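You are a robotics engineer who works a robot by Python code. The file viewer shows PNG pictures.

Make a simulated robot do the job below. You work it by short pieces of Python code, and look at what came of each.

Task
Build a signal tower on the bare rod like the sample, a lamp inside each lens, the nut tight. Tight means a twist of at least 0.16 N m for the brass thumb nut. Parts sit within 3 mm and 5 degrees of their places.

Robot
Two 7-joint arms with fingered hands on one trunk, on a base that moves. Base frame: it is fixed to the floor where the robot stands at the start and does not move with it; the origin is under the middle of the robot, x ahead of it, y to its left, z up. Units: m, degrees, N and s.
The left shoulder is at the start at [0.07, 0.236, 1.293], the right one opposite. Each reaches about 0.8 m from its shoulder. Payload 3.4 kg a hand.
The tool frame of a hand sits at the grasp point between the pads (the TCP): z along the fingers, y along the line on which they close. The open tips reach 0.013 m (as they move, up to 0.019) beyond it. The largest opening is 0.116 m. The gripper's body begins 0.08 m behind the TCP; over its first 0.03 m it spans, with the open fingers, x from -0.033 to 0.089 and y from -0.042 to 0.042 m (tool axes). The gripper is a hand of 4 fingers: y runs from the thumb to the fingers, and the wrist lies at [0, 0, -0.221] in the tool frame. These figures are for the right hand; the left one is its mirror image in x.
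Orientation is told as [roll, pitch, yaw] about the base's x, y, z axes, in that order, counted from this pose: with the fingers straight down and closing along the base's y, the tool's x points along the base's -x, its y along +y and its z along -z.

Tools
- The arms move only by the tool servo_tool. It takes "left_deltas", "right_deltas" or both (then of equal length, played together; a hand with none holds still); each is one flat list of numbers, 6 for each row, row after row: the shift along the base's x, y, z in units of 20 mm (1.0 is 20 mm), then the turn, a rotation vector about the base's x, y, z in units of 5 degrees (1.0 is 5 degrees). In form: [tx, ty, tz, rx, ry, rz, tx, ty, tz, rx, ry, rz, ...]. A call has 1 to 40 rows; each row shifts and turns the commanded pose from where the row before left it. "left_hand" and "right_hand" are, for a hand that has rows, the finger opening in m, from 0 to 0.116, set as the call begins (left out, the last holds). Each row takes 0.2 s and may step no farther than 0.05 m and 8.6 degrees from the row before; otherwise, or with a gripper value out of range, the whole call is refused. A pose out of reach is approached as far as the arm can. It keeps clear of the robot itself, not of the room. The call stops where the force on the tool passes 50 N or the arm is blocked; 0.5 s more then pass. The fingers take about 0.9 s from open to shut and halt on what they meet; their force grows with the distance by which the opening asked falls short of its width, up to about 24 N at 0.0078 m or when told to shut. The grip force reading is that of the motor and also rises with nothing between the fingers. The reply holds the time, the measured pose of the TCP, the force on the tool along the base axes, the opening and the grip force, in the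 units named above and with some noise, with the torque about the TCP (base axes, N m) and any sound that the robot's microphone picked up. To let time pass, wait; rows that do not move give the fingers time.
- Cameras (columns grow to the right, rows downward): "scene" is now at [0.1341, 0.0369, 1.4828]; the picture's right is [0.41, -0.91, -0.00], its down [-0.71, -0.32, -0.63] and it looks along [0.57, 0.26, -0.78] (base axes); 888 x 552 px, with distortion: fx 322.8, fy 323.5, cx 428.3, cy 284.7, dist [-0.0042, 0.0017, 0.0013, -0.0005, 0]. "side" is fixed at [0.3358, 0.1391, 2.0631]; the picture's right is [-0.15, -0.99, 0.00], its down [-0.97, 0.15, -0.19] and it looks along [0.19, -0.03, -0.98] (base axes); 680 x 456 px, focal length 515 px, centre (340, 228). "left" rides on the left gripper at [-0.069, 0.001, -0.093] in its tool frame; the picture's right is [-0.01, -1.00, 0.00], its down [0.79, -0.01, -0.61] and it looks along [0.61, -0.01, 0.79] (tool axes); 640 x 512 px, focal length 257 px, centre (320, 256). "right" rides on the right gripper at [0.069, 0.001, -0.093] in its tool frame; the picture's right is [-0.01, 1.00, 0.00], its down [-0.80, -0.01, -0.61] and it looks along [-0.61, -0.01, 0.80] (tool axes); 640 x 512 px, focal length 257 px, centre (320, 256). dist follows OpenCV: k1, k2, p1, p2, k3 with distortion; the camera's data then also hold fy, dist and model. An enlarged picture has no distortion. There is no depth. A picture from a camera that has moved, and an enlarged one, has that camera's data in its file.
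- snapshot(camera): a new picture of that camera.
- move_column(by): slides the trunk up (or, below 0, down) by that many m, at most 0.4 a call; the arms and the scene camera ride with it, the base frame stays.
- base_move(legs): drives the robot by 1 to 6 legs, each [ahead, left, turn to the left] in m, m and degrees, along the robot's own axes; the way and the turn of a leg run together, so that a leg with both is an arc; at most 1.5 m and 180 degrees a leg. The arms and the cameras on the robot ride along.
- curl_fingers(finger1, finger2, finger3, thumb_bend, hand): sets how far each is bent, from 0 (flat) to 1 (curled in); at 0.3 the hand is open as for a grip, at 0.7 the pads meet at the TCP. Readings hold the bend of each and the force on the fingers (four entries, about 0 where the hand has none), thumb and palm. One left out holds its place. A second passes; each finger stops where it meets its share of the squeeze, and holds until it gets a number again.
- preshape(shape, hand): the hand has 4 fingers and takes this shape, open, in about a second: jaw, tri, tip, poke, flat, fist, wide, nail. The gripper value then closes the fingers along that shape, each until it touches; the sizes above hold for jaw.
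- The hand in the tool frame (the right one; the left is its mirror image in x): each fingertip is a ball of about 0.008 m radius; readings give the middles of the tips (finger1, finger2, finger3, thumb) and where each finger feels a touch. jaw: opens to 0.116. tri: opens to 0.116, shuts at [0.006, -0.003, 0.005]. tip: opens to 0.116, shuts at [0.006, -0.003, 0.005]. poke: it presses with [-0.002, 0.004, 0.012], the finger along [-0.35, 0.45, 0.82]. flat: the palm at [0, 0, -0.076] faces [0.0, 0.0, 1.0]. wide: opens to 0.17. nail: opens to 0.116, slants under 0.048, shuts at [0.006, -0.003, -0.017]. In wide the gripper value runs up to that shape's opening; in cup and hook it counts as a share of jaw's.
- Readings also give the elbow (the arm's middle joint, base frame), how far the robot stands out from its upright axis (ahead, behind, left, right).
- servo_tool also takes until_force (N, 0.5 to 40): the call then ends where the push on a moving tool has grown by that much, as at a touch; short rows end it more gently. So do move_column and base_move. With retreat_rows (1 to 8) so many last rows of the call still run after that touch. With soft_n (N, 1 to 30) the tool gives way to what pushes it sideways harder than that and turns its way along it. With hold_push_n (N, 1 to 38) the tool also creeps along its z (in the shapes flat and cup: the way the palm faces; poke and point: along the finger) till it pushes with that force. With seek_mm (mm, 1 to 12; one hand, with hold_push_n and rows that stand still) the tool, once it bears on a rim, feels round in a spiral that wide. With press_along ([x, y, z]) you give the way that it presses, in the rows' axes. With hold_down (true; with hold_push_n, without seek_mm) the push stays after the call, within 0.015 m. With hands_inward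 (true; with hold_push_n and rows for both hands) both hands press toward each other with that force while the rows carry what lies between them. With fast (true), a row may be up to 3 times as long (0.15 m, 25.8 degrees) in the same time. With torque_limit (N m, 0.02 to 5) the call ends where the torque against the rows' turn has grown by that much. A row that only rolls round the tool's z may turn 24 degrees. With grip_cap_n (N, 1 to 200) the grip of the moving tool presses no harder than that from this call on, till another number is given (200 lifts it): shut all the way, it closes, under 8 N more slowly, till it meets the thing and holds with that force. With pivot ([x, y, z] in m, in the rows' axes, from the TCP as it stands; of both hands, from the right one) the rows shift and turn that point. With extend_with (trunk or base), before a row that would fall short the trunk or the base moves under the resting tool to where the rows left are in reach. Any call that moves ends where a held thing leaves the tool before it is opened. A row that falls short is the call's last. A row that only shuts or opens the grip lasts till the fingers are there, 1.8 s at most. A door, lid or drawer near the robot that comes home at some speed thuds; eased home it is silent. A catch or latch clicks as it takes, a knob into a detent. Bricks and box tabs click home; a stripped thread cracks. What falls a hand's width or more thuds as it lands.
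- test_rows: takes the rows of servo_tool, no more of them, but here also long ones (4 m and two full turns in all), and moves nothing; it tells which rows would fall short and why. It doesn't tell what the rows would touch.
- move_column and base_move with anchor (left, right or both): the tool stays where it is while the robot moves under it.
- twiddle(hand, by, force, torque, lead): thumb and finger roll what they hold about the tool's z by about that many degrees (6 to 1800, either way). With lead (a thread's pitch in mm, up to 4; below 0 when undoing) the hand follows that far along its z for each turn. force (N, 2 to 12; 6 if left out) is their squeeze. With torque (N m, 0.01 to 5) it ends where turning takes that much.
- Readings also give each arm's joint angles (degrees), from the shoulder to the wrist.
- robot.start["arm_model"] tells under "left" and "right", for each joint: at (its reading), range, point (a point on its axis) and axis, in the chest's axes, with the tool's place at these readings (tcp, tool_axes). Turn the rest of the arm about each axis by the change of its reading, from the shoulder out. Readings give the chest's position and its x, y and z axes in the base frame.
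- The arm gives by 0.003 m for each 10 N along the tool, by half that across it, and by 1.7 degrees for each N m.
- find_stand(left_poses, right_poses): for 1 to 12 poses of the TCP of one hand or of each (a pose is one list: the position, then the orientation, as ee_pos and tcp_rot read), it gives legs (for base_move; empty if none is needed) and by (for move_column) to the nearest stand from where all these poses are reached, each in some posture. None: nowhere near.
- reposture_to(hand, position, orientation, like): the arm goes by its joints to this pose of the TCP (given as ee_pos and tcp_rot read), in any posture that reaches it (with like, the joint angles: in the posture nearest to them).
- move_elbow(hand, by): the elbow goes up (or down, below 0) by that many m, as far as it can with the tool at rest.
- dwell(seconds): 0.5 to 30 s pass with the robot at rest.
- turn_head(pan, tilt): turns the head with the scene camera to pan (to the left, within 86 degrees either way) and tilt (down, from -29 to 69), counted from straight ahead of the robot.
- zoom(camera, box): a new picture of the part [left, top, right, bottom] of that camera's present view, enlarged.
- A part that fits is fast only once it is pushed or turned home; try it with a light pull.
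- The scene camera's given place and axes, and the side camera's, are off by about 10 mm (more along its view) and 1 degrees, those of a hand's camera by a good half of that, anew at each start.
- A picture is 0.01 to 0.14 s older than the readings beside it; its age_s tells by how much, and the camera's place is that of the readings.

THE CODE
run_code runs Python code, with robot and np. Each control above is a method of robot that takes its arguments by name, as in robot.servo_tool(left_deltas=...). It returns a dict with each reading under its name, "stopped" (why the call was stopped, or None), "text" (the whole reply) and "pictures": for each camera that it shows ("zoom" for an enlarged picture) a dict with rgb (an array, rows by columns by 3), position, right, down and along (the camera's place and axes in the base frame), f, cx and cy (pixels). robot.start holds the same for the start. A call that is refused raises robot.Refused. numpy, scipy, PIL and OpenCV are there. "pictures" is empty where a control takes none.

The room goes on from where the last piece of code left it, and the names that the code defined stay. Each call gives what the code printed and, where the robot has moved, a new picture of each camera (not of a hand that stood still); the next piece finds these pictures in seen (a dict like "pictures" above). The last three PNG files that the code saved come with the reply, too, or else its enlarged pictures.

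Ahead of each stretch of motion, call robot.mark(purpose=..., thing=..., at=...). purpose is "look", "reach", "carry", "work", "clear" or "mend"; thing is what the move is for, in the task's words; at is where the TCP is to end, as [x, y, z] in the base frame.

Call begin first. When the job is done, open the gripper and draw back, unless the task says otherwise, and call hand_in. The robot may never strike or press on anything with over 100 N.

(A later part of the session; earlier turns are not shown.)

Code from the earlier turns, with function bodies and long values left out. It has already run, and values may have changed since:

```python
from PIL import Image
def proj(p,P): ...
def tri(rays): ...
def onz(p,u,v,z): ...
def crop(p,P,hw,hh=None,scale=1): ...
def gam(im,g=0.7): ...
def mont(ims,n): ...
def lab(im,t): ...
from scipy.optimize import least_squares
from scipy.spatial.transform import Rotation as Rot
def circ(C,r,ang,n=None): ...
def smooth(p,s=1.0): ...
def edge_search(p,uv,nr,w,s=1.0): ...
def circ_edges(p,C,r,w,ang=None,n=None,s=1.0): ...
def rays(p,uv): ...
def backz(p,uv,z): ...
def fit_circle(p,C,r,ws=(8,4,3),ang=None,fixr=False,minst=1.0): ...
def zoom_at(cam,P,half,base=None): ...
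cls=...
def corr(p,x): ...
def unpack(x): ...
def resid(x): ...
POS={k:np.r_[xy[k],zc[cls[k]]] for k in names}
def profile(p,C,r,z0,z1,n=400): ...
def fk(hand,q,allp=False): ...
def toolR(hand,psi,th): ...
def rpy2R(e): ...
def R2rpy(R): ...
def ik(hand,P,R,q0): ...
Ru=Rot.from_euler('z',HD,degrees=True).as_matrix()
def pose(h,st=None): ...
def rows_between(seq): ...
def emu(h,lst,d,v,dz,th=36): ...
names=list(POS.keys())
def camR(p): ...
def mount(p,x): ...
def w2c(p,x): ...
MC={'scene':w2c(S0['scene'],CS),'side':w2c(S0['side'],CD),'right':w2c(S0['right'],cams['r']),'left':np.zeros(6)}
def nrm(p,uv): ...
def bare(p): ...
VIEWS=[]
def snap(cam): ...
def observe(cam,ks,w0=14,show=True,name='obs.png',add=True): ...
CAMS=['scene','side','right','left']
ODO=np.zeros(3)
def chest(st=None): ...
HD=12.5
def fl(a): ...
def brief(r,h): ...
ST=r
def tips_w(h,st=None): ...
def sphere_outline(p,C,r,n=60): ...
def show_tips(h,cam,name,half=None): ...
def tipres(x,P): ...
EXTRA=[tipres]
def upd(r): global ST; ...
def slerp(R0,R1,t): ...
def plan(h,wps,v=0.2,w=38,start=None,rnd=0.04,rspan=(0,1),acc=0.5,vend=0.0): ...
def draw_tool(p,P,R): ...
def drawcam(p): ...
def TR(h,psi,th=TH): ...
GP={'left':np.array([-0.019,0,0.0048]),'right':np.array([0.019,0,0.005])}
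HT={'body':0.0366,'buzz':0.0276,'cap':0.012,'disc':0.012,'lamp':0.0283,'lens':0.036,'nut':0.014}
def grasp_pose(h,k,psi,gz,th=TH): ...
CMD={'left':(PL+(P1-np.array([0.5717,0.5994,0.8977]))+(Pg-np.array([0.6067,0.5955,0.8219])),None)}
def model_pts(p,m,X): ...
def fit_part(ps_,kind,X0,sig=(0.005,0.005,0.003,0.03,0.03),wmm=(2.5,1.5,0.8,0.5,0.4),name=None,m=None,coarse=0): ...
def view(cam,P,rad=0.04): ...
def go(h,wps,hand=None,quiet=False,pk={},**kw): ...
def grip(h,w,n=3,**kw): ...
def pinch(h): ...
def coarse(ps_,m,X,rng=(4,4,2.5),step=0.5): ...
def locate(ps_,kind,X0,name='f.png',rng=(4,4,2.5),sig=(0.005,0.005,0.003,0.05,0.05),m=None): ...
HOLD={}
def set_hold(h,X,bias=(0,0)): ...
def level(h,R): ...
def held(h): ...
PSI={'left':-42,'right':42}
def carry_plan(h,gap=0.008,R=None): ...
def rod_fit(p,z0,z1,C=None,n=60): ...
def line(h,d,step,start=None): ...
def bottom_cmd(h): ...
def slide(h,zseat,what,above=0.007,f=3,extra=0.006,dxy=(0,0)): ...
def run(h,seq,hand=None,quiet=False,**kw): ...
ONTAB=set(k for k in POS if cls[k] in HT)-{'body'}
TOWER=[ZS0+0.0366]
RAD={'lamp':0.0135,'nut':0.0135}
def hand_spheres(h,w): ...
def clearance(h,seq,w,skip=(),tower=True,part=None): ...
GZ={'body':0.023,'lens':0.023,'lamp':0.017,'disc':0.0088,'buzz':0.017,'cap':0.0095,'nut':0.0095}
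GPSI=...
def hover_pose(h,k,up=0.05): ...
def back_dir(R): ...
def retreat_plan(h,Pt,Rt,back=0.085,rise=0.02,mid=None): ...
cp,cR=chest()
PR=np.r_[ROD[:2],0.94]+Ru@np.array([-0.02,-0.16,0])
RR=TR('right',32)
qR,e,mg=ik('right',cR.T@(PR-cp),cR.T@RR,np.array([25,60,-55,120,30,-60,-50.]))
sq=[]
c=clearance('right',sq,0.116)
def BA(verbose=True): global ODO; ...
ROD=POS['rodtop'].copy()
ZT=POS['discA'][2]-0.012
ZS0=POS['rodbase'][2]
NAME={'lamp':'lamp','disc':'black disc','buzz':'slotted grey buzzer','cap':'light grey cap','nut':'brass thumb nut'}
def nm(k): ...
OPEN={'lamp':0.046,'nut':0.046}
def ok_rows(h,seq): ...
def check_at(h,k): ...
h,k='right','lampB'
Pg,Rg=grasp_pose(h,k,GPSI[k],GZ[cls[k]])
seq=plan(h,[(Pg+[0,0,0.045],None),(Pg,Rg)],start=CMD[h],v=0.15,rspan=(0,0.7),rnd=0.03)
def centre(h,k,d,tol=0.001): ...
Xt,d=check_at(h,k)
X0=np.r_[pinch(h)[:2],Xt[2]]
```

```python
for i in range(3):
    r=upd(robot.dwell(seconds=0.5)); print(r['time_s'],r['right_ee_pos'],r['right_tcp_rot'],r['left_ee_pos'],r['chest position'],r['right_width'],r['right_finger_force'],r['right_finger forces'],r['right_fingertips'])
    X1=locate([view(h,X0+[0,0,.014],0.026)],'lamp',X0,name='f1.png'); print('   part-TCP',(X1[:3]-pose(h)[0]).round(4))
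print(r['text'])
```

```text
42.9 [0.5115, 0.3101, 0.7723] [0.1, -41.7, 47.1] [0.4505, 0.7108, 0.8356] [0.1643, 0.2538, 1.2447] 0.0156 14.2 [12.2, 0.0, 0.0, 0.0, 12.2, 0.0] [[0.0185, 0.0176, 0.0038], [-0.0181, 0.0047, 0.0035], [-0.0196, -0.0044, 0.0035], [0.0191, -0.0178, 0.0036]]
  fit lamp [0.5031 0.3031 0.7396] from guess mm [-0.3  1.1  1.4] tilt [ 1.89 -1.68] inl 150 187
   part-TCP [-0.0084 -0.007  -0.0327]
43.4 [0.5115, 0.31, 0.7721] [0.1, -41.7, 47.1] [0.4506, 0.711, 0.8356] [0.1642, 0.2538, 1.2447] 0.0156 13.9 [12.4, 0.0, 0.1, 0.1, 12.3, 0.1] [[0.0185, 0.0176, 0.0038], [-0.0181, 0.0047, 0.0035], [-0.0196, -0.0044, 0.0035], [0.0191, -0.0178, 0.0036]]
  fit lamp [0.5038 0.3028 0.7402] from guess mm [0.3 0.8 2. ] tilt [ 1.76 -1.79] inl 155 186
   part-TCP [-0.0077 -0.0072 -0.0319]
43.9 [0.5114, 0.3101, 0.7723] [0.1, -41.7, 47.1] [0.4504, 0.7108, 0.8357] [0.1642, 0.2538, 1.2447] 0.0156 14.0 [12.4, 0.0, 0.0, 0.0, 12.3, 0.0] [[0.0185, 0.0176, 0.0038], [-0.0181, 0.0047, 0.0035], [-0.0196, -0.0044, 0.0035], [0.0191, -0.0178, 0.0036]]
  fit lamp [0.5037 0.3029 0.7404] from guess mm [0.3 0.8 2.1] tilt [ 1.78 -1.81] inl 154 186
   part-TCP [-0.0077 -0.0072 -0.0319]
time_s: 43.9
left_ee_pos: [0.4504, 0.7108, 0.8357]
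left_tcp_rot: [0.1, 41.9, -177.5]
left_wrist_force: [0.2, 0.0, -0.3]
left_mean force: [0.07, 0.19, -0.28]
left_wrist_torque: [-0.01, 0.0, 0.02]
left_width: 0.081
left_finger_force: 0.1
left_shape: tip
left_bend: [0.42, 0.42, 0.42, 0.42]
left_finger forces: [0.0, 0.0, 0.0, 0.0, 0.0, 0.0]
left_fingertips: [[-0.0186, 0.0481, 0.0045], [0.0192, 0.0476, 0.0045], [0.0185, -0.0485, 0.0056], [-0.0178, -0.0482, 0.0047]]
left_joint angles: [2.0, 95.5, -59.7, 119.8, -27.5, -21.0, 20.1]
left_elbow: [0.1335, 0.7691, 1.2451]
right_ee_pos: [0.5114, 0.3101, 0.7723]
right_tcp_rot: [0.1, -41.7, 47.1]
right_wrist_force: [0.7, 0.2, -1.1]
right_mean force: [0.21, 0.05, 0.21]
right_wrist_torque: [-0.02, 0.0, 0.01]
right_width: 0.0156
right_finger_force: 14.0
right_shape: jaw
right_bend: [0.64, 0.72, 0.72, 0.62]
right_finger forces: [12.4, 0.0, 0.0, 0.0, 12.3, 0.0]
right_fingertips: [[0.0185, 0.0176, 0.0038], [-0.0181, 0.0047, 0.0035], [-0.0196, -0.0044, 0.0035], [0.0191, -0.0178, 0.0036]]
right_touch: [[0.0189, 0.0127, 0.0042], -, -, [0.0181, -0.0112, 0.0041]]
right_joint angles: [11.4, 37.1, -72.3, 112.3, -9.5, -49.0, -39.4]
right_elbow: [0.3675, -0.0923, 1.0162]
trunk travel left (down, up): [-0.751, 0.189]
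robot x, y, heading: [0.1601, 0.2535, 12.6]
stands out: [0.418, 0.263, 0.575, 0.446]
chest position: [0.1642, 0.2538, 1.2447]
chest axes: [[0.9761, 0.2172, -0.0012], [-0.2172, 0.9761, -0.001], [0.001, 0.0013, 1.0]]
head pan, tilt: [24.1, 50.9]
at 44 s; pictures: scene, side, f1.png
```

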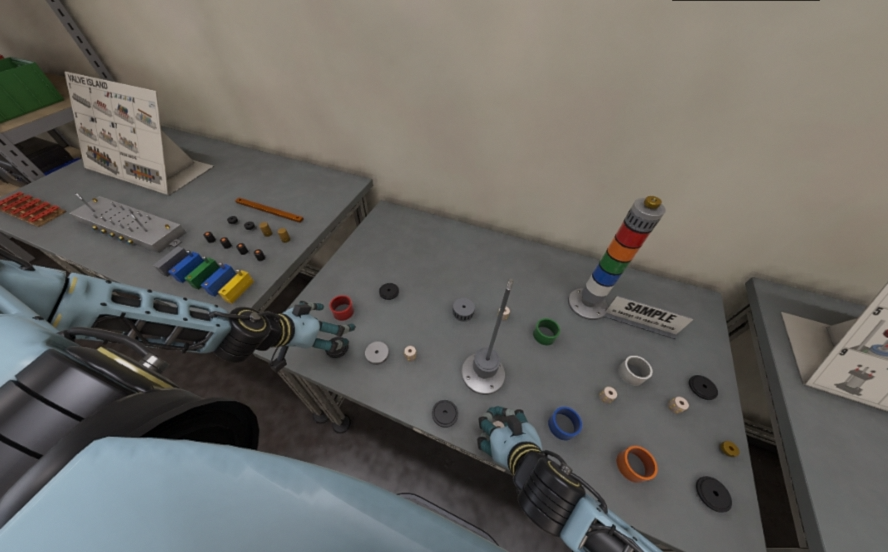

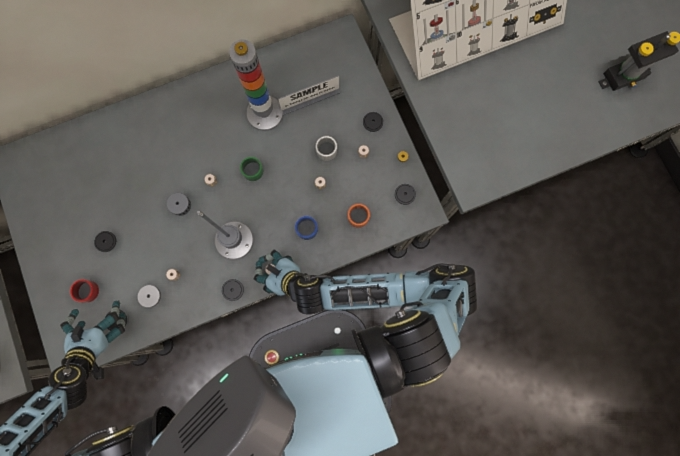

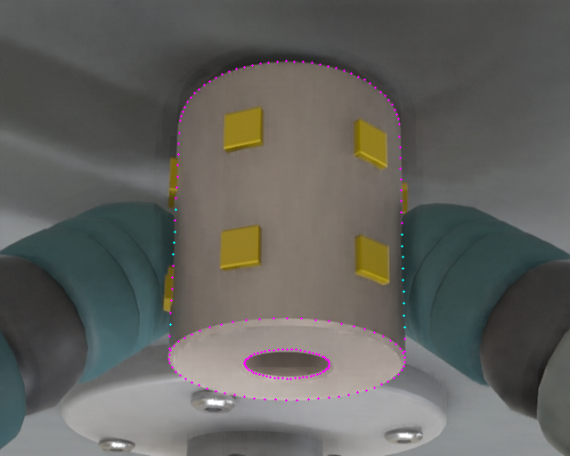

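```python
def level(h,R,thmin=39.0):
    a=R@HOLD[h][1]; v=np.cross(a,[0,0,1]); R2=Rot.from_rotvec(v).as_matrix()@R
    th=np.degrees(np.arccos(-R2[2,2]))
    if th<thmin:
        ax=np.cross([0,0,-1],R2[:,2]); ax/=np.linalg.norm(ax); R2=Rot.from_rotvec(ax*np.radians(thmin-th)).as_matrix()@R2
    print('  lean %.1f'%th); return R2
def settle(seq,n=3): return seq+[seq[-1]]*n
def carry_plan(h,kind,gap=0.008,R=None,dist=0.105):
    R=level(h,TR(h,PSI[h])) if R is None else R
    Pt=ROD+[0,0,gap]-R@HOLD[h][0]; P=CMD[h][0]; s=1 if h=='left' else -1
    d=Ru.T@(P-Pt); a0=np.degrees(np.arctan2(d[0],s*d[1])); L=np.hypot(d[0],d[1])
    for a,lift,dd in((np.clip(a0,-20,45),0.06,dist),(np.clip(a0,-5,30),0.05,dist),(10,0.04,dist+0.02),(25,0.04,dist+0.03)):
        u=Ru@np.array([np.sin(np.radians(a)),s*np.cos(np.radians(a)),0])
        w1=P+[0,0,lift]; w2=Pt+u*dd+[0,0,0.014]; w3=Pt+[0,0,0.014]
        seq=plan(h,[(w1,None),(w2,None),(w3,None),(Pt,R)],start=CMD[h],v=0.18,rspan=(0.08,0.85),rnd=0.035)
        c=clearance(h,seq[1:],0.056 if kind not in RAD else 0.026,part=kind)
        if c>0.005 and ok_rows(h,seq+[(Pt-[0,0,ROD[2]-TOWER[0]],R)]): return settle(seq)
    raise RuntimeError('no path')
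def align(h,kind,name='f'):
    Xh=held(h); rad=0.04 if kind not in RAD else 0.028
    Xa=locate([view(h,Xh[:3]+[0,0,HT[kind]/2],rad)],kind,Xh,name=name+'0.png',rng=(3,3,2))
    l1,r1,n1,s1,_=rod_fit(view(h,ROD-[0,0,0.045],0.025),ROD[2]-0.07,ROD[2]-0.022)
    ps_=view('scene',ROD,0.07); l2,r2,n2,s2,_=rod_fit(ps_,ROD[2]-0.12,ROD[2]-0.045)
    Xs=locate([ps_],kind,Xa,name=name+'1.png',sig=(0.003,0.003,0.001,0.01,0.01),rng=(2.4,2.4,0.5))
    da=Xa[:2]-ROD[:2]; o1=da@n1-l1; o2=(Xs[:2]-ROD[:2])@n2-l2; f1=np.array([n1[1],-n1[0]])
    A=np.array([n1/0.15,n2/0.2,f1/0.7]); b=np.array([o1/0.15,o2/0.2,da@f1/0.7]); off=np.linalg.lstsq(A,b,rcond=None)[0]
    print('  rod lat hand %.2f r %.2f sd %.2f | scene %.2f r %.2f sd %.2f'%tuple(1000*np.array([l1,r1,s1,l2,r2,s2])))
    print('  offsets: hand lat %.2f range %.2f scene lat %.2f ->'%(o1*1000,da@f1*1000,o2*1000),(off*1000).round(2),'resid',((A@off-b)*[0.15,0.2,0.7]*1000).round(2),'gap %.1f'%((Xa[2]-ROD[2])*1000))
    set_hold(h,Xa); return off,Xa
set_hold(h,X1); ONTAB.discard(k)
seq=carry_plan(h,'lamp')
robot.mark(purpose='carry',thing=nm(k),at=fl(seq[-1][0])); r=run(h,seq); print(r[h+'_finger forces'])
off,Xa=align(h,'lamp')
```

```text
lean 39.2
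  clear [('rod', 8), ('foot', 55), ('discC', 56), ('tower', 60)]
  test: every row is in reach
t 47.6 stop: None | P [0.6036, 0.3967, 1.112] rpy [0.2, -39.0, 54.1] F [0.7, 0.1, -0.5] T [-0.01, 0.0, -0.01] w 0.0156 gf 13.9 q [60.6, 19.6, -55.2, 118.6, 48.1, -92.0, -54.1]
   err mm [-0.6 -1.2 -1.6] deg [-0.15  0.07 -0.27]
[12.2, 0.1, 0.0, 0.0, 12.2, 0.0]
  fit lamp [0.5958 0.3878 1.0795] from guess mm [-0.2  0.4 -1.1] tilt [-0.16 -0.07] inl 165 187
  fit lamp [0.5974 0.3875 1.0791] from guess mm [ 1.6 -0.4 -0.3] tilt [-0.66 -0.39] inl 80 89
  rod lat hand 0.77 r 3.92 sd 0.05 | scene 0.10 r 3.92 sd 0.05
  offsets: hand lat -0.58 range -1.20 scene lat -1.46 -> [-0.42 -1.58] resid [-0.02  0.04 -0.33] gap 5.3
at 48 s; pictures: scene, right, side, f0.png, f1.png
```

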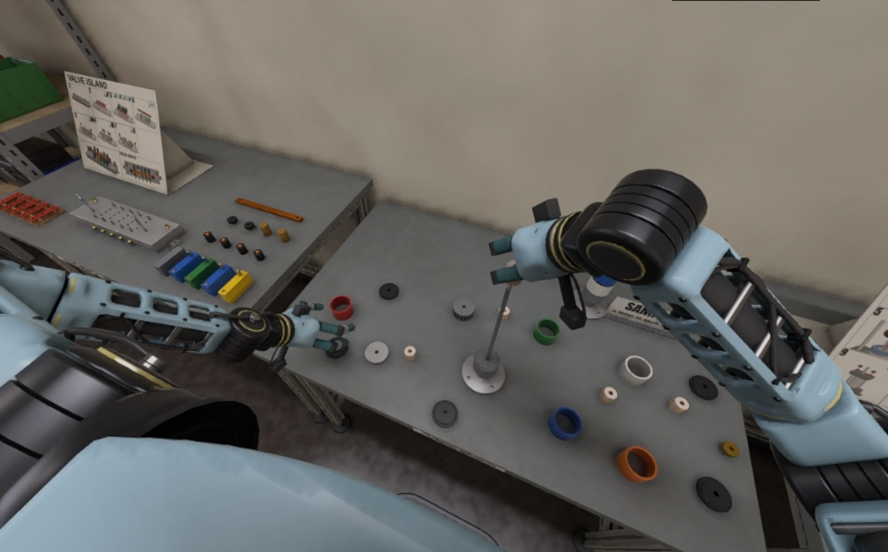

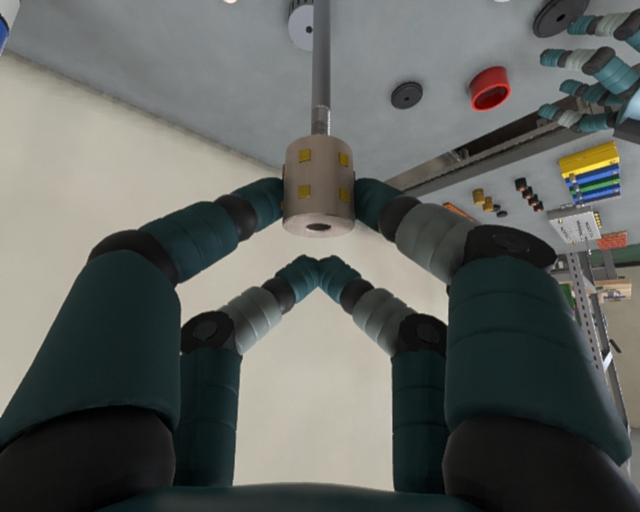

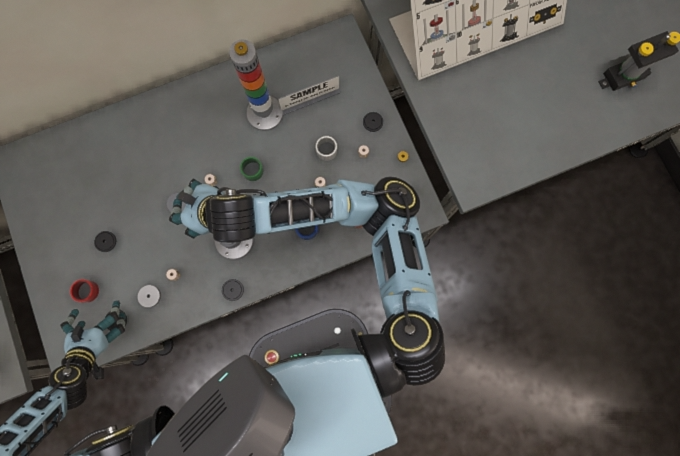

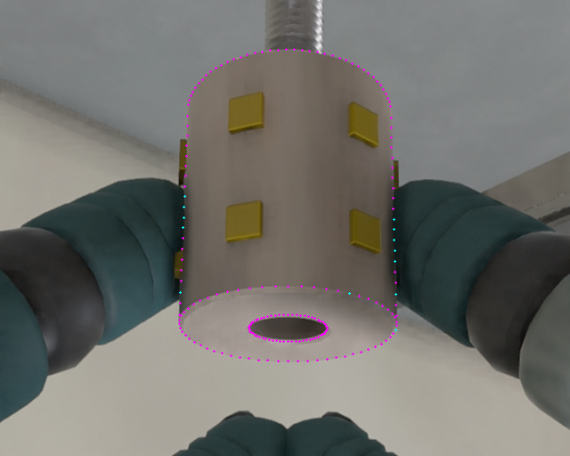

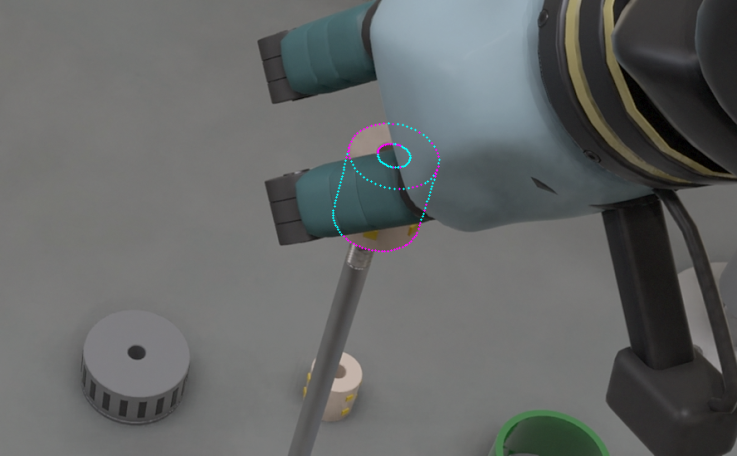

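```python
def thread(h,kind,off,Xa,what,tol=0.0008,depth=0.03):
    for i in range(2):
        if np.linalg.norm(off)<tol: break
        dz=max(0,min(0.003,Xa[2]-ROD[2]-0.003))
        e=np.r_[-off,-dz]; robot.mark(purpose='carry',thing=what,at=fl(CMD[h][0]+e))
        run(h,settle(line(h,e,0.004),2)); off,Xa=align(h,kind)
    if np.linalg.norm(off)>0.0011: print('NOT ALIGNED'); return False
    gap=Xa[2]-ROD[2]
    seq=line(h,np.r_[-off,-0.002],0.004); seq+=line(h,[0,0,-(gap+depth-0.002)],0.004,seq[-1])[1:]
    robot.mark(purpose='carry',thing=what,at=fl(seq[-1][0]))
    r=run(h,seq,until_force=3)
    return not r['stopped']
def bottom_cmd(h):
    P,R=CMD[h]; return (P+R@HOLD[h][0])[2]
okk=thread(h,'lamp',off,Xa,'lamp')
Xh=held(h); Xa=locate([view(h,Xh[:3]+[0,0,.014],0.035)],'lamp',Xh,name='f2.png')
```

```text
t 48.3 stop: None | P [0.6055, 0.4013, 1.1104] rpy [0.3, -39.0, 54.1] F [-0.1, 0.1, 0.4] T [0.04, 0.03, 0.03] w 0.0156 gf 14.0 q [60.5, 19.4, -55.5, 118.2, 47.8, -91.6, -54.2]
   err mm [ 0.9  1.8 -0.9] deg [-0.11  0.13 -0.21]
  fit lamp [0.5981 0.3899 1.0773] from guess mm [ 0.5 -2.5 -0.5] tilt [-0.25  0.14] inl 162 190
  fit lamp [0.598  0.3902 1.0775] from guess mm [-0.1  0.3  0.2] tilt [-0.7   0.01] inl 68 84
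  rod lat hand -1.03 r 3.92 sd 0.05 | scene -0.15 r 3.92 sd 0.05
  offsets: hand lat 0.54 range 1.93 scene lat 1.28 -> [0.47 1.51] resid [-0.02  0.06 -0.43] gap 3.1
t 48.9 stop: None | P [0.6039, 0.3993, 1.1103] rpy [0.3, -39.0, 54.1] F [0.3, 0.5, -1.5] T [0.0, 0.01, 0.01] w 0.0156 gf 14.2 q [60.5, 19.6, -55.4, 118.5, 47.9, -91.7, -54.2]
   err mm [-0.2  1.3 -0.9] deg [-0.11  0.13 -0.21]
  fit lamp [0.5968 0.3888 1.0775] from guess mm [0.3 0.8 0.3] tilt [-0.27 -0.08] inl 161 189
  fit lamp [0.5975 0.3882 1.0772] from guess mm [ 0.7 -0.5 -0.3] tilt [-0.7  -0.23] inl 81 92
  rod lat hand -0.18 r 3.92 sd 0.04 | scene -0.25 r 3.92 sd 0.05
  offsets: hand lat 0.06 range 0.19 scene lat -0.41 -> [-0.33 -0.41] resid [-0.04  0.09 -0.72] gap 3.3
t 51.4 stop: None | P [0.6034, 0.3991, 1.0771] rpy [0.4, -39.0, 54.1] F [-0.6, 0.8, 0.0] T [-0.01, -0.02, -0.03] w 0.0146 gf 14.1 q [56.7, 21.7, -58.2, 119.1, 44.3, -87.6, -54.5]
   err mm [-1.1  0.7 -0.8] deg [-0.06  0.2  -0.14]
  fit lamp [0.5967 0.3884 1.0439] from guess mm [ 0.4 -0.2 -0.4] tilt [0.77 0.1 ] inl 149 160
at 51 s; pictures: scene, right, side, f0.png, f1.png, f2.png
```

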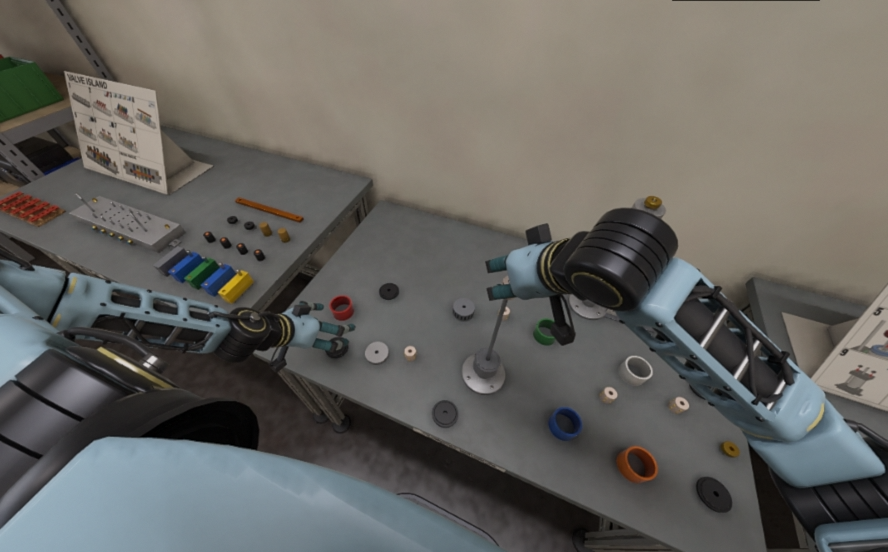

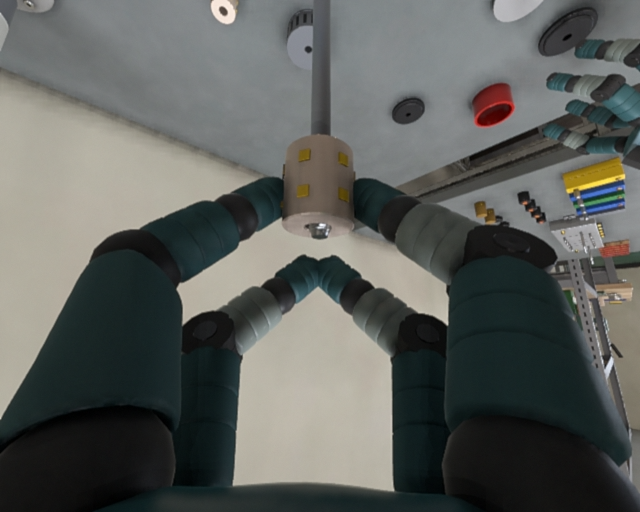

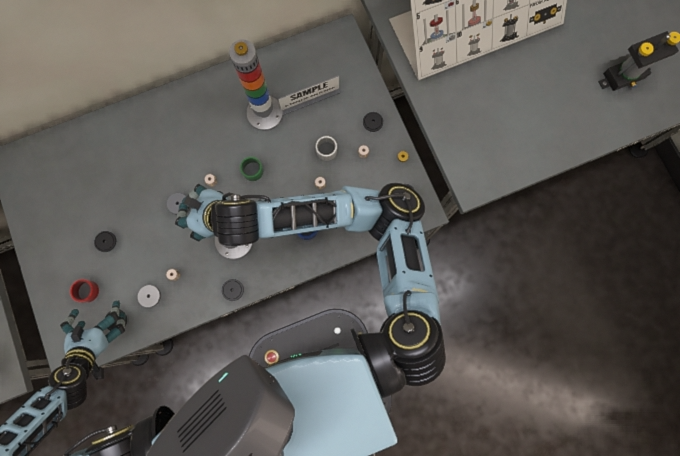

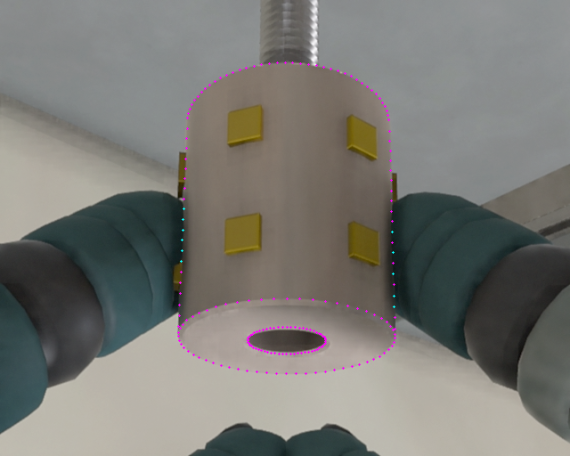

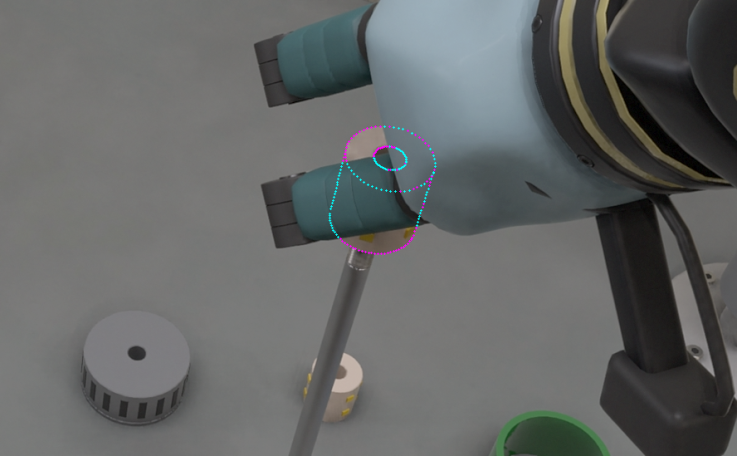

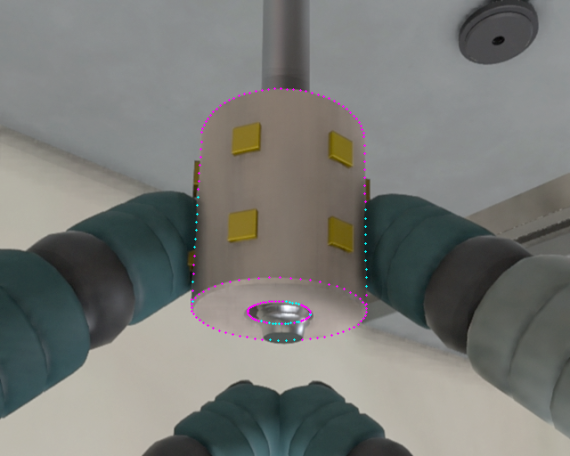

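```python
set_hold(h,Xa)
robot.mark(purpose='carry',thing='lamp',at=fl(CMD[h][0]-[0,0,bottom_cmd(h)-(ZS0+0.0366)]))
r=run(h,line(h,[0,0,-0.085],0.005),until_force=4)
if not r['stopped']:
    r=slide(h,ZS0+0.0366,'lamp')
    Xh=held(h); Xa=locate([view(h,Xh[:3]+[0,0,.010],0.035)],'lamp',Xh,name='f2.png')
```

```text
t 55.3 stop: None | P [0.6037, 0.3983, 0.9932] rpy [0.4, -39.0, 54.1] F [0.3, 0.0, 0.3] T [-0.01, 0.01, 0.01] w 0.0145 gf 13.3 q [48.2, 25.1, -65.0, 116.9, 34.9, -76.6, -55.1]
   err mm [-0.8 -0.1  0.3] deg [-0.06  0.2  -0.14]
t 57.8 stop: None | P [0.6045, 0.3997, 0.8556] rpy [0.4, -39.0, 54.1] F [-0.6, 0.5, -0.5] T [-0.04, 0.03, 0.0] w 0.0145 gf 14.5 q [37.6, 24.7, -73.0, 102.4, 22.4, -57.2, -55.9]
   err mm [ 0.   1.3 -0.7] deg [-0.06  0.2  -0.14]
t 59.6 stop: stopped in row 7 (right hand): the force on the tool changed by as much as was asked; the commanded pose now lies on the row's line, as far along as the tool got | P [0.6043, 0.3979, 0.8484] rpy [0.3, -39.0, 54.1] F [-0.6, 0.4, 1.1] T [-0.04, 0.01, -0.03] w 0.0145 gf 14.4 q [37.1, 24.7, -73.3, 101.6, 21.8, -56.2, -55.9]
   err mm [-0.2 -0.5  5.1] deg [-0.11  0.13 -0.21]
   bottom by reading [0.5976 0.3871 0.8152] seat 0.816 [13.5, 0.1, 0.1, 0.0, 13.1, 0.0]
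  fit lamp [0.5977 0.388  0.8163] from guess mm [0.  0.9 1.1] tilt [ 0.73 -0.25] inl 147 156
at 60 s; pictures: scene, right, side, f2.png
```

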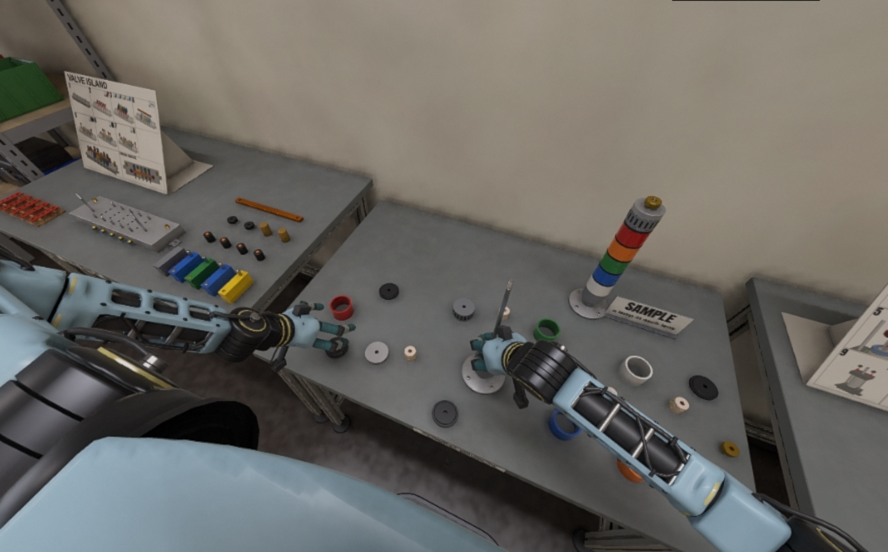

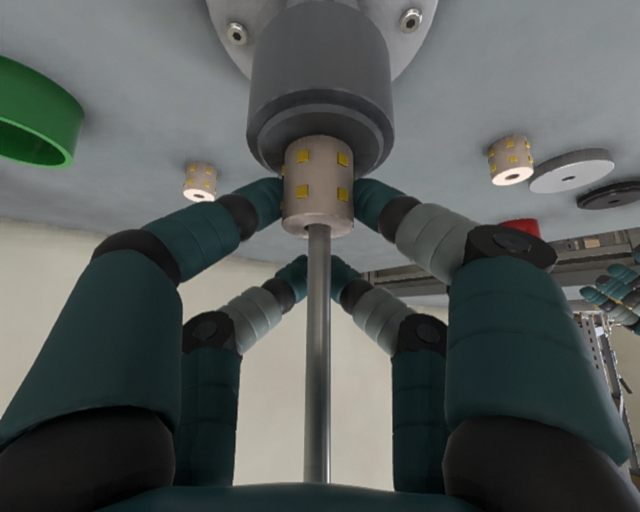

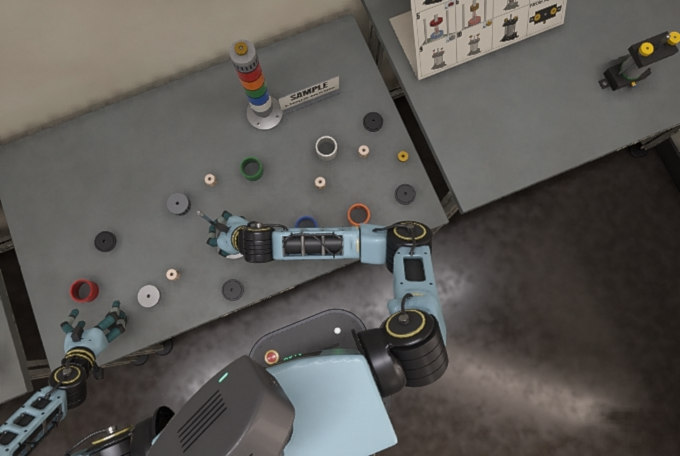

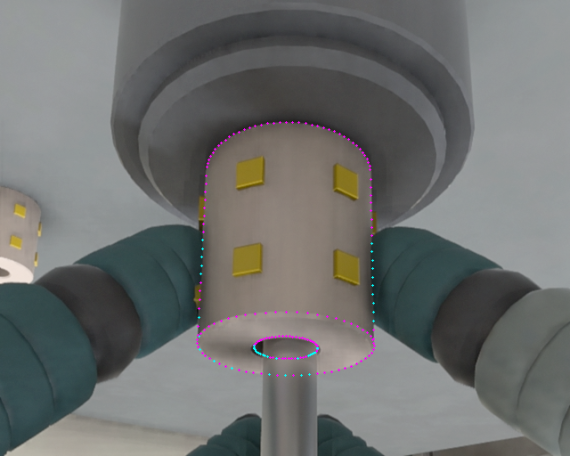

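```python
TH=43
def TR(h,psi,th=None): return toolR(h,psi+HD,th or TH)
def grasp_pose(h,k,psi,gz,th=None):
    R=TR(h,psi,th); return np.r_[POS[k][:2],ZT+gz]-R@GP[h],R
GZ['lens']=0.025; GZ['lamp']=0.018
def opening(k): return OPEN.get(cls[k],0.08)
def wait(s=0.8): return upd(robot.dwell(seconds=s))
def leave_and_reach(h,what,k,hover=None,w_rel=0.08,extra_up=0.0):
    """open, back off the rod, then go to part k (or hover over it)"""
    Pg,Rg=grasp_pose(h,k,GPSI[k],GZ[cls[k]]+extra_up); P,R=CMD[h]
    up=0.05; end=Pg+[0,0,hover] if hover else Pg
    for back,rise in((0.08,0.015),(0.09,0.03),(0.075,0.0),(0.10,0.0)):
        w1=P+back_dir(R)*back+[0,0,rise]
        wp=[(w1,None)]+([(end,Rg)] if hover else [(Pg+[0,0,up],None),(Pg,Rg)])
        pts=[P]+[w[0] for w in wp]; L=sum(np.linalg.norm(b-a) for a,b in zip(pts[:-1],pts[1:]))
        seq=plan(h,wp,start=CMD[h],v=0.18,rspan=(0.8*back/L,1 if hover else 1-0.8*up/L),rnd=0.03,acc=0.4)
        c=min(clearance(h,seq[:5],w_rel),clearance(h,seq[4:],opening(k) if opening(k)>0.06 else 0.05))
        if c>0.002 and ok_rows(h,seq): break
    else: raise RuntimeError('no path')
    robot.mark(purpose='clear',thing=what,at=fl(w1))
    r=grip(h,w_rel,n=1,quiet=True)
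    if min(abs(t[1]) for t in r[h+'_fingertips'])<w_rel/2: r=wait(0.5)
    if not hover: robot.mark(purpose='reach',thing=nm(k),at=fl(end))
    else: robot.mark(purpose='clear',thing=what,at=fl(end))
    if opening(k)!=w_rel and not hover:
        i=next(j for j,s_ in enumerate(seq) if np.linalg.norm(s_[0][:2]-P[:2])>0.1)
        return run(h,seq,hand=None if opening(k)<0.06 and False else opening(k)) if False else (run(h,seq[:i+1],quiet=True),run(h,seq[i:],hand=opening(k)))[1]
    return run(h,seq)
TOWER[0]=ZS0+0.0366
k='white'
r=leave_and_reach(h,'lamp',k); wait(); Xt,d=check_at(h,k); print(pose(h)[0]-CMD[h][0])
```

```text
clear [('rod', 7), ('tower', 17), ('foot', 74), ('blue', 77)]
  clear [('white', 11), ('lampE', 22), ('lampD', 35), ('rod', 36)]
  test: every row is in reach
   tips [[0.0194, 0.0488, 0.0046], [-0.0185, 0.0469, 0.0047], [-0.0184, -0.0475, 0.0051], [0.0178, -0.0472, 0.0046]] [0.0, 0.1, 0.0, 0.0, 0.0, 0.0]
t 64.5 stop: None | P [0.8111, 0.1151, 0.7795] rpy [-0.1, -42.9, 15.5] F [0.2, 0.1, -0.6] T [0.0, -0.02, 0.03] w 0.0807 gf 0.1 q [31.8, 42.0, -58.6, 76.7, 19.8, -34.2, -41.5]
   err mm [ 0.5 -0.5 -1.6] deg [-0.1   0.08 -0.07]
  fit lens [0.802  0.1117 0.7389] from guess mm [ 1.5 -1.1 -0.6] tilt [-0.01 -0.07] inl 189 191
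  pinch-part: ahead -0.8 left 0.9 up 23.9
[ 0.00054218 -0.00037088 -0.00170535]
at 65 s; pictures: scene, right, side, f0.png
```

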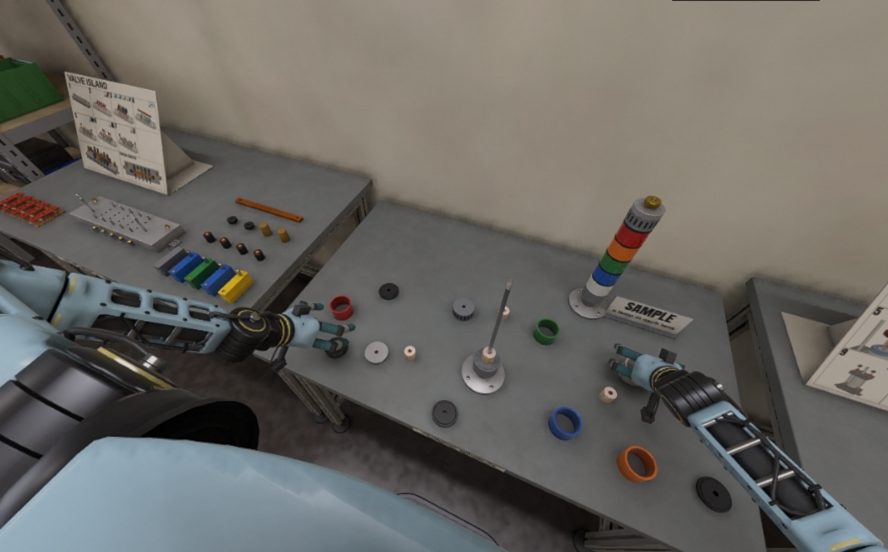

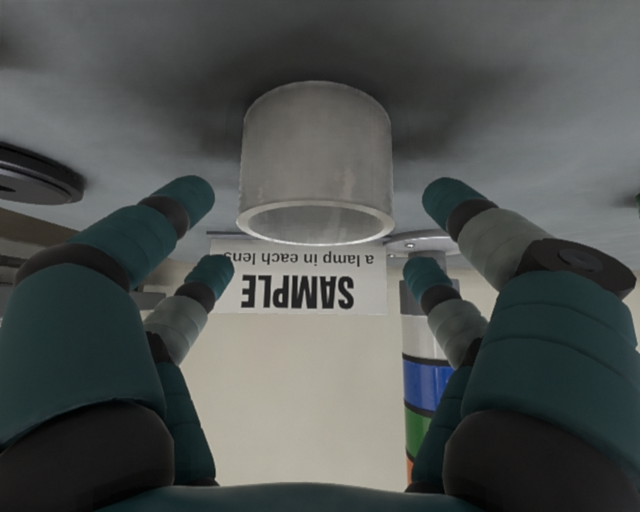

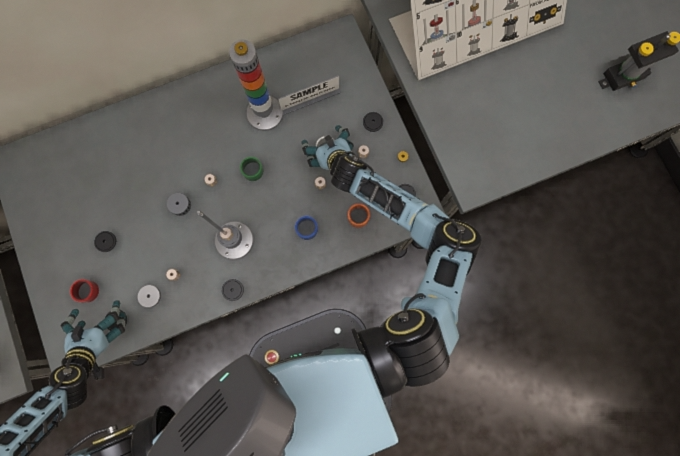

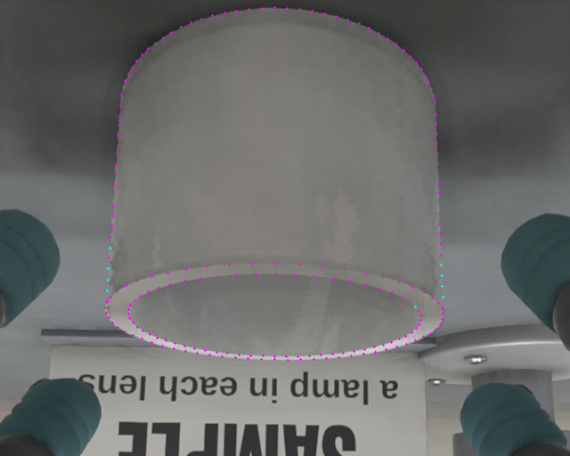

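```python
def take(h,k,Xt,cap=12):
    kind=cls[k]; robot.mark(purpose='reach',thing=nm(k),at=fl(CMD[h][0]))
    r=grip(h,0.0,n=1,grip_cap_n=cap,quiet=True)
    for i in range(3):
        r=wait(0.6); f=r[h+'_finger forces']
        if min(f[0],f[4])>0.6*cap: break
    print('  forces',f,'F',r[h+'_mean force'],'tips',r[h+'_fingertips'])
    X0=np.r_[pinch(h)[:2],Xt[2]]
    X=locate([view(h,X0+[0,0,HT[kind]/2],0.04 if kind not in RAD else 0.026)],kind,X0,name='f1.png')
    set_hold(h,X); ONTAB.discard(k); return X
X1=take(h,k,Xt)
```

```text
tips [[0.0189, 0.0356, 0.0032], [-0.0187, 0.022, 0.0055], [-0.019, -0.022, 0.0054], [0.0179, -0.0347, 0.0037]] [0.2, 0.0, 0.1, 0.1, 0.2, 0.0]
  forces [11.3, 0.0, 0.0, 0.0, 11.3, 0.0] F [-0.01, 0.37, -0.04] tips [[0.0189, 0.0339, 0.004], [-0.0185, 0.0049, 0.0035], [-0.0191, -0.005, 0.0039], [0.0181, -0.0323, 0.0037]]
  fit lens [0.801  0.1128 0.7392] from guess mm [ 0.7 -0.2  0.3] tilt [ 0.2  -0.47] inl 172 176
at 69 s; pictures: scene, right, side, f1.png
```

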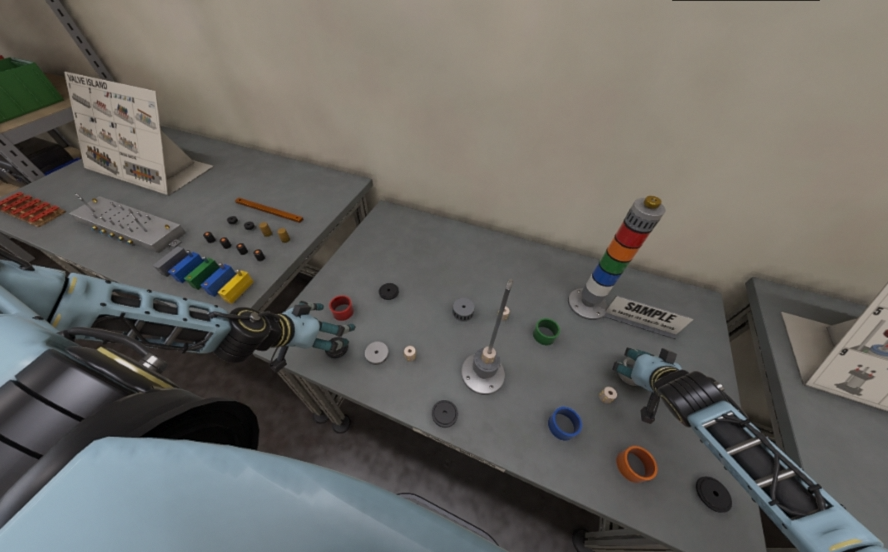

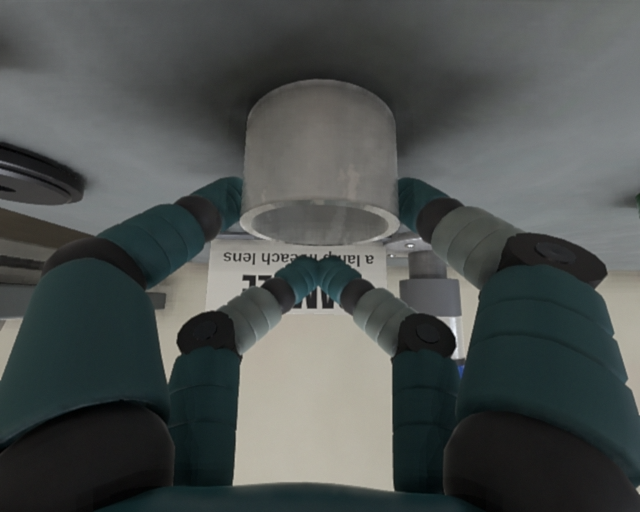

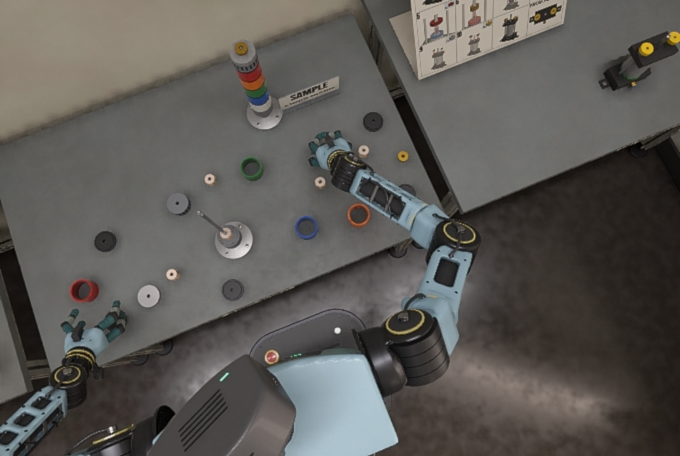

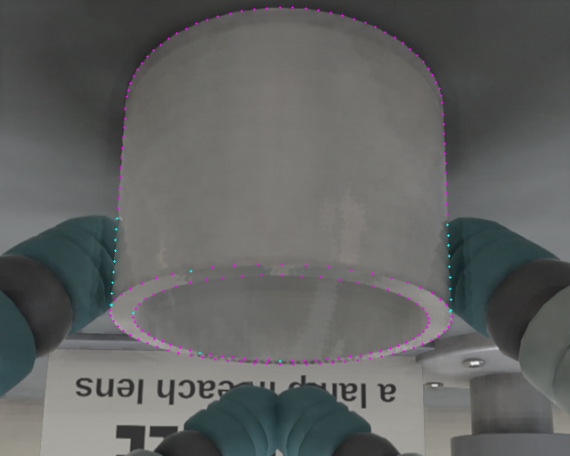

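```python
LV=[ZS0+0.0333]   # shoulder on which the next lens stands
def lens_over(h,k):
    seq=carry_plan(h,'lens',gap=0.008)[:-3]
    robot.mark(purpose='carry',thing=nm(k),at=fl(seq[-1][0])); r=run(h,seq)
    Xh=held(h); X=locate([view(h,Xh[:3]+[0,0,.018])],'lens',Xh,name='f0.png',rng=(3,3,2.5))
    if np.linalg.norm(X[:2]-ROD[:2])>0.004 or np.degrees(np.hypot(*X[3:]))>3: print('CHECK'); return False
    set_hold(h,X); R=level(h,CMD[h][1]); Pt=np.r_[ROD[:2],LV[0]+0.009]-R@HOLD[h][0]
    robot.mark(purpose='carry',thing=nm(k),at=fl(Pt))
    r=go(h,[(Pt,R)],pk=dict(v=0.1,acc=0.2)); wait(); return not r['stopped']
BELOW={'body':dict(r=.0278,z=(-0.0333,0),top=[(.0046,-1)]),'disc':dict(r=.0278,z=(-0.042,-0.008),top=[(.0046,-1)],nocirc=True)}
def lens_align(h):
    Xh=held(h); p=view(h,Xh[:3]+[0,0,.003],0.055)
    X=locate([view(h,Xh[:3]+[0,0,.018])],'lens',Xh,name='f0.png',rng=(3,3,2))
    ps_=view('scene',Xh[:3],0.06); Image.fromarray(gam(ps_['rgb'])).save('f2.png')
    l1,r1,n1,s1,_=rod_fit(view(h,Xh[:3]+[0,0,0.07],0.025),Xh[2]+0.06,Xh[2]+0.085)
    Image.fromarray(gam(p['rgb'])).save('f1.png')
    f1=np.array([n1[1],-n1[0]]); da=X[:2]-ROD[:2]
    print('  lens-rod: lat %.2f (rod lat %.2f r %.2f sd %.2f) range %.2f  gap %.1f'%((da@n1-l1)*1000,l1*1000,r1*1000,s1*1000,da@f1*1000,(X[2]-LV[0])*1000))
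    set_hold(h,X); return n1*(da@n1-l1)+f1*(da@f1),X
if lens_over(h,k): off,X=lens_align(h)
```

```text
lean 42.4
  clear [('rod', 13), ('lampE', 32), ('lampD', 42), ('orange', 49)]
  test: every row is in reach
t 73.2 stop: None | P [0.6045, 0.3964, 1.1222] rpy [-0.3, -42.3, 54.3] F [0.0, -0.5, -1.7] T [0.06, -0.01, -0.01] w 0.0327 gf 11.9 q [68.3, 25.6, -61.9, 121.3, 51.8, -84.5, -48.3]
   err mm [ 1.4 -0.8 -0. ] deg [-0.12 -0.01 -0.4 ]
  fit lens [0.5969 0.3892 1.0816] from guess mm [-1.   1.3 -0.6] tilt [ 0.07 -0.11] inl 158 166
  lean 42.2
t 77.0 stop: None | P [0.6054, 0.3944, 0.8604] rpy [-0.1, -42.1, 54.5] F [0.6, -1.2, -0.4] T [-0.01, 0.0, 0.02] w 0.0326 gf 12.2 q [43.3, 28.6, -80.5, 105.2, 20.1, -52.7, -47.6]
   err mm [ 1.2 -1.6 -1.9] deg [-0.01  0.12 -0.07]
  fit lens [0.598  0.3869 0.8217] from guess mm [ 0.2 -0.1  1.8] tilt [0.04 0.04] inl 171 171
  lens-rod: lat -1.79 (rod lat -0.35 r 3.92 sd 0.07) range -0.73  gap 9.0
at 78 s; pictures: scene, right, side, f0.png, f2.png, f1.png
```

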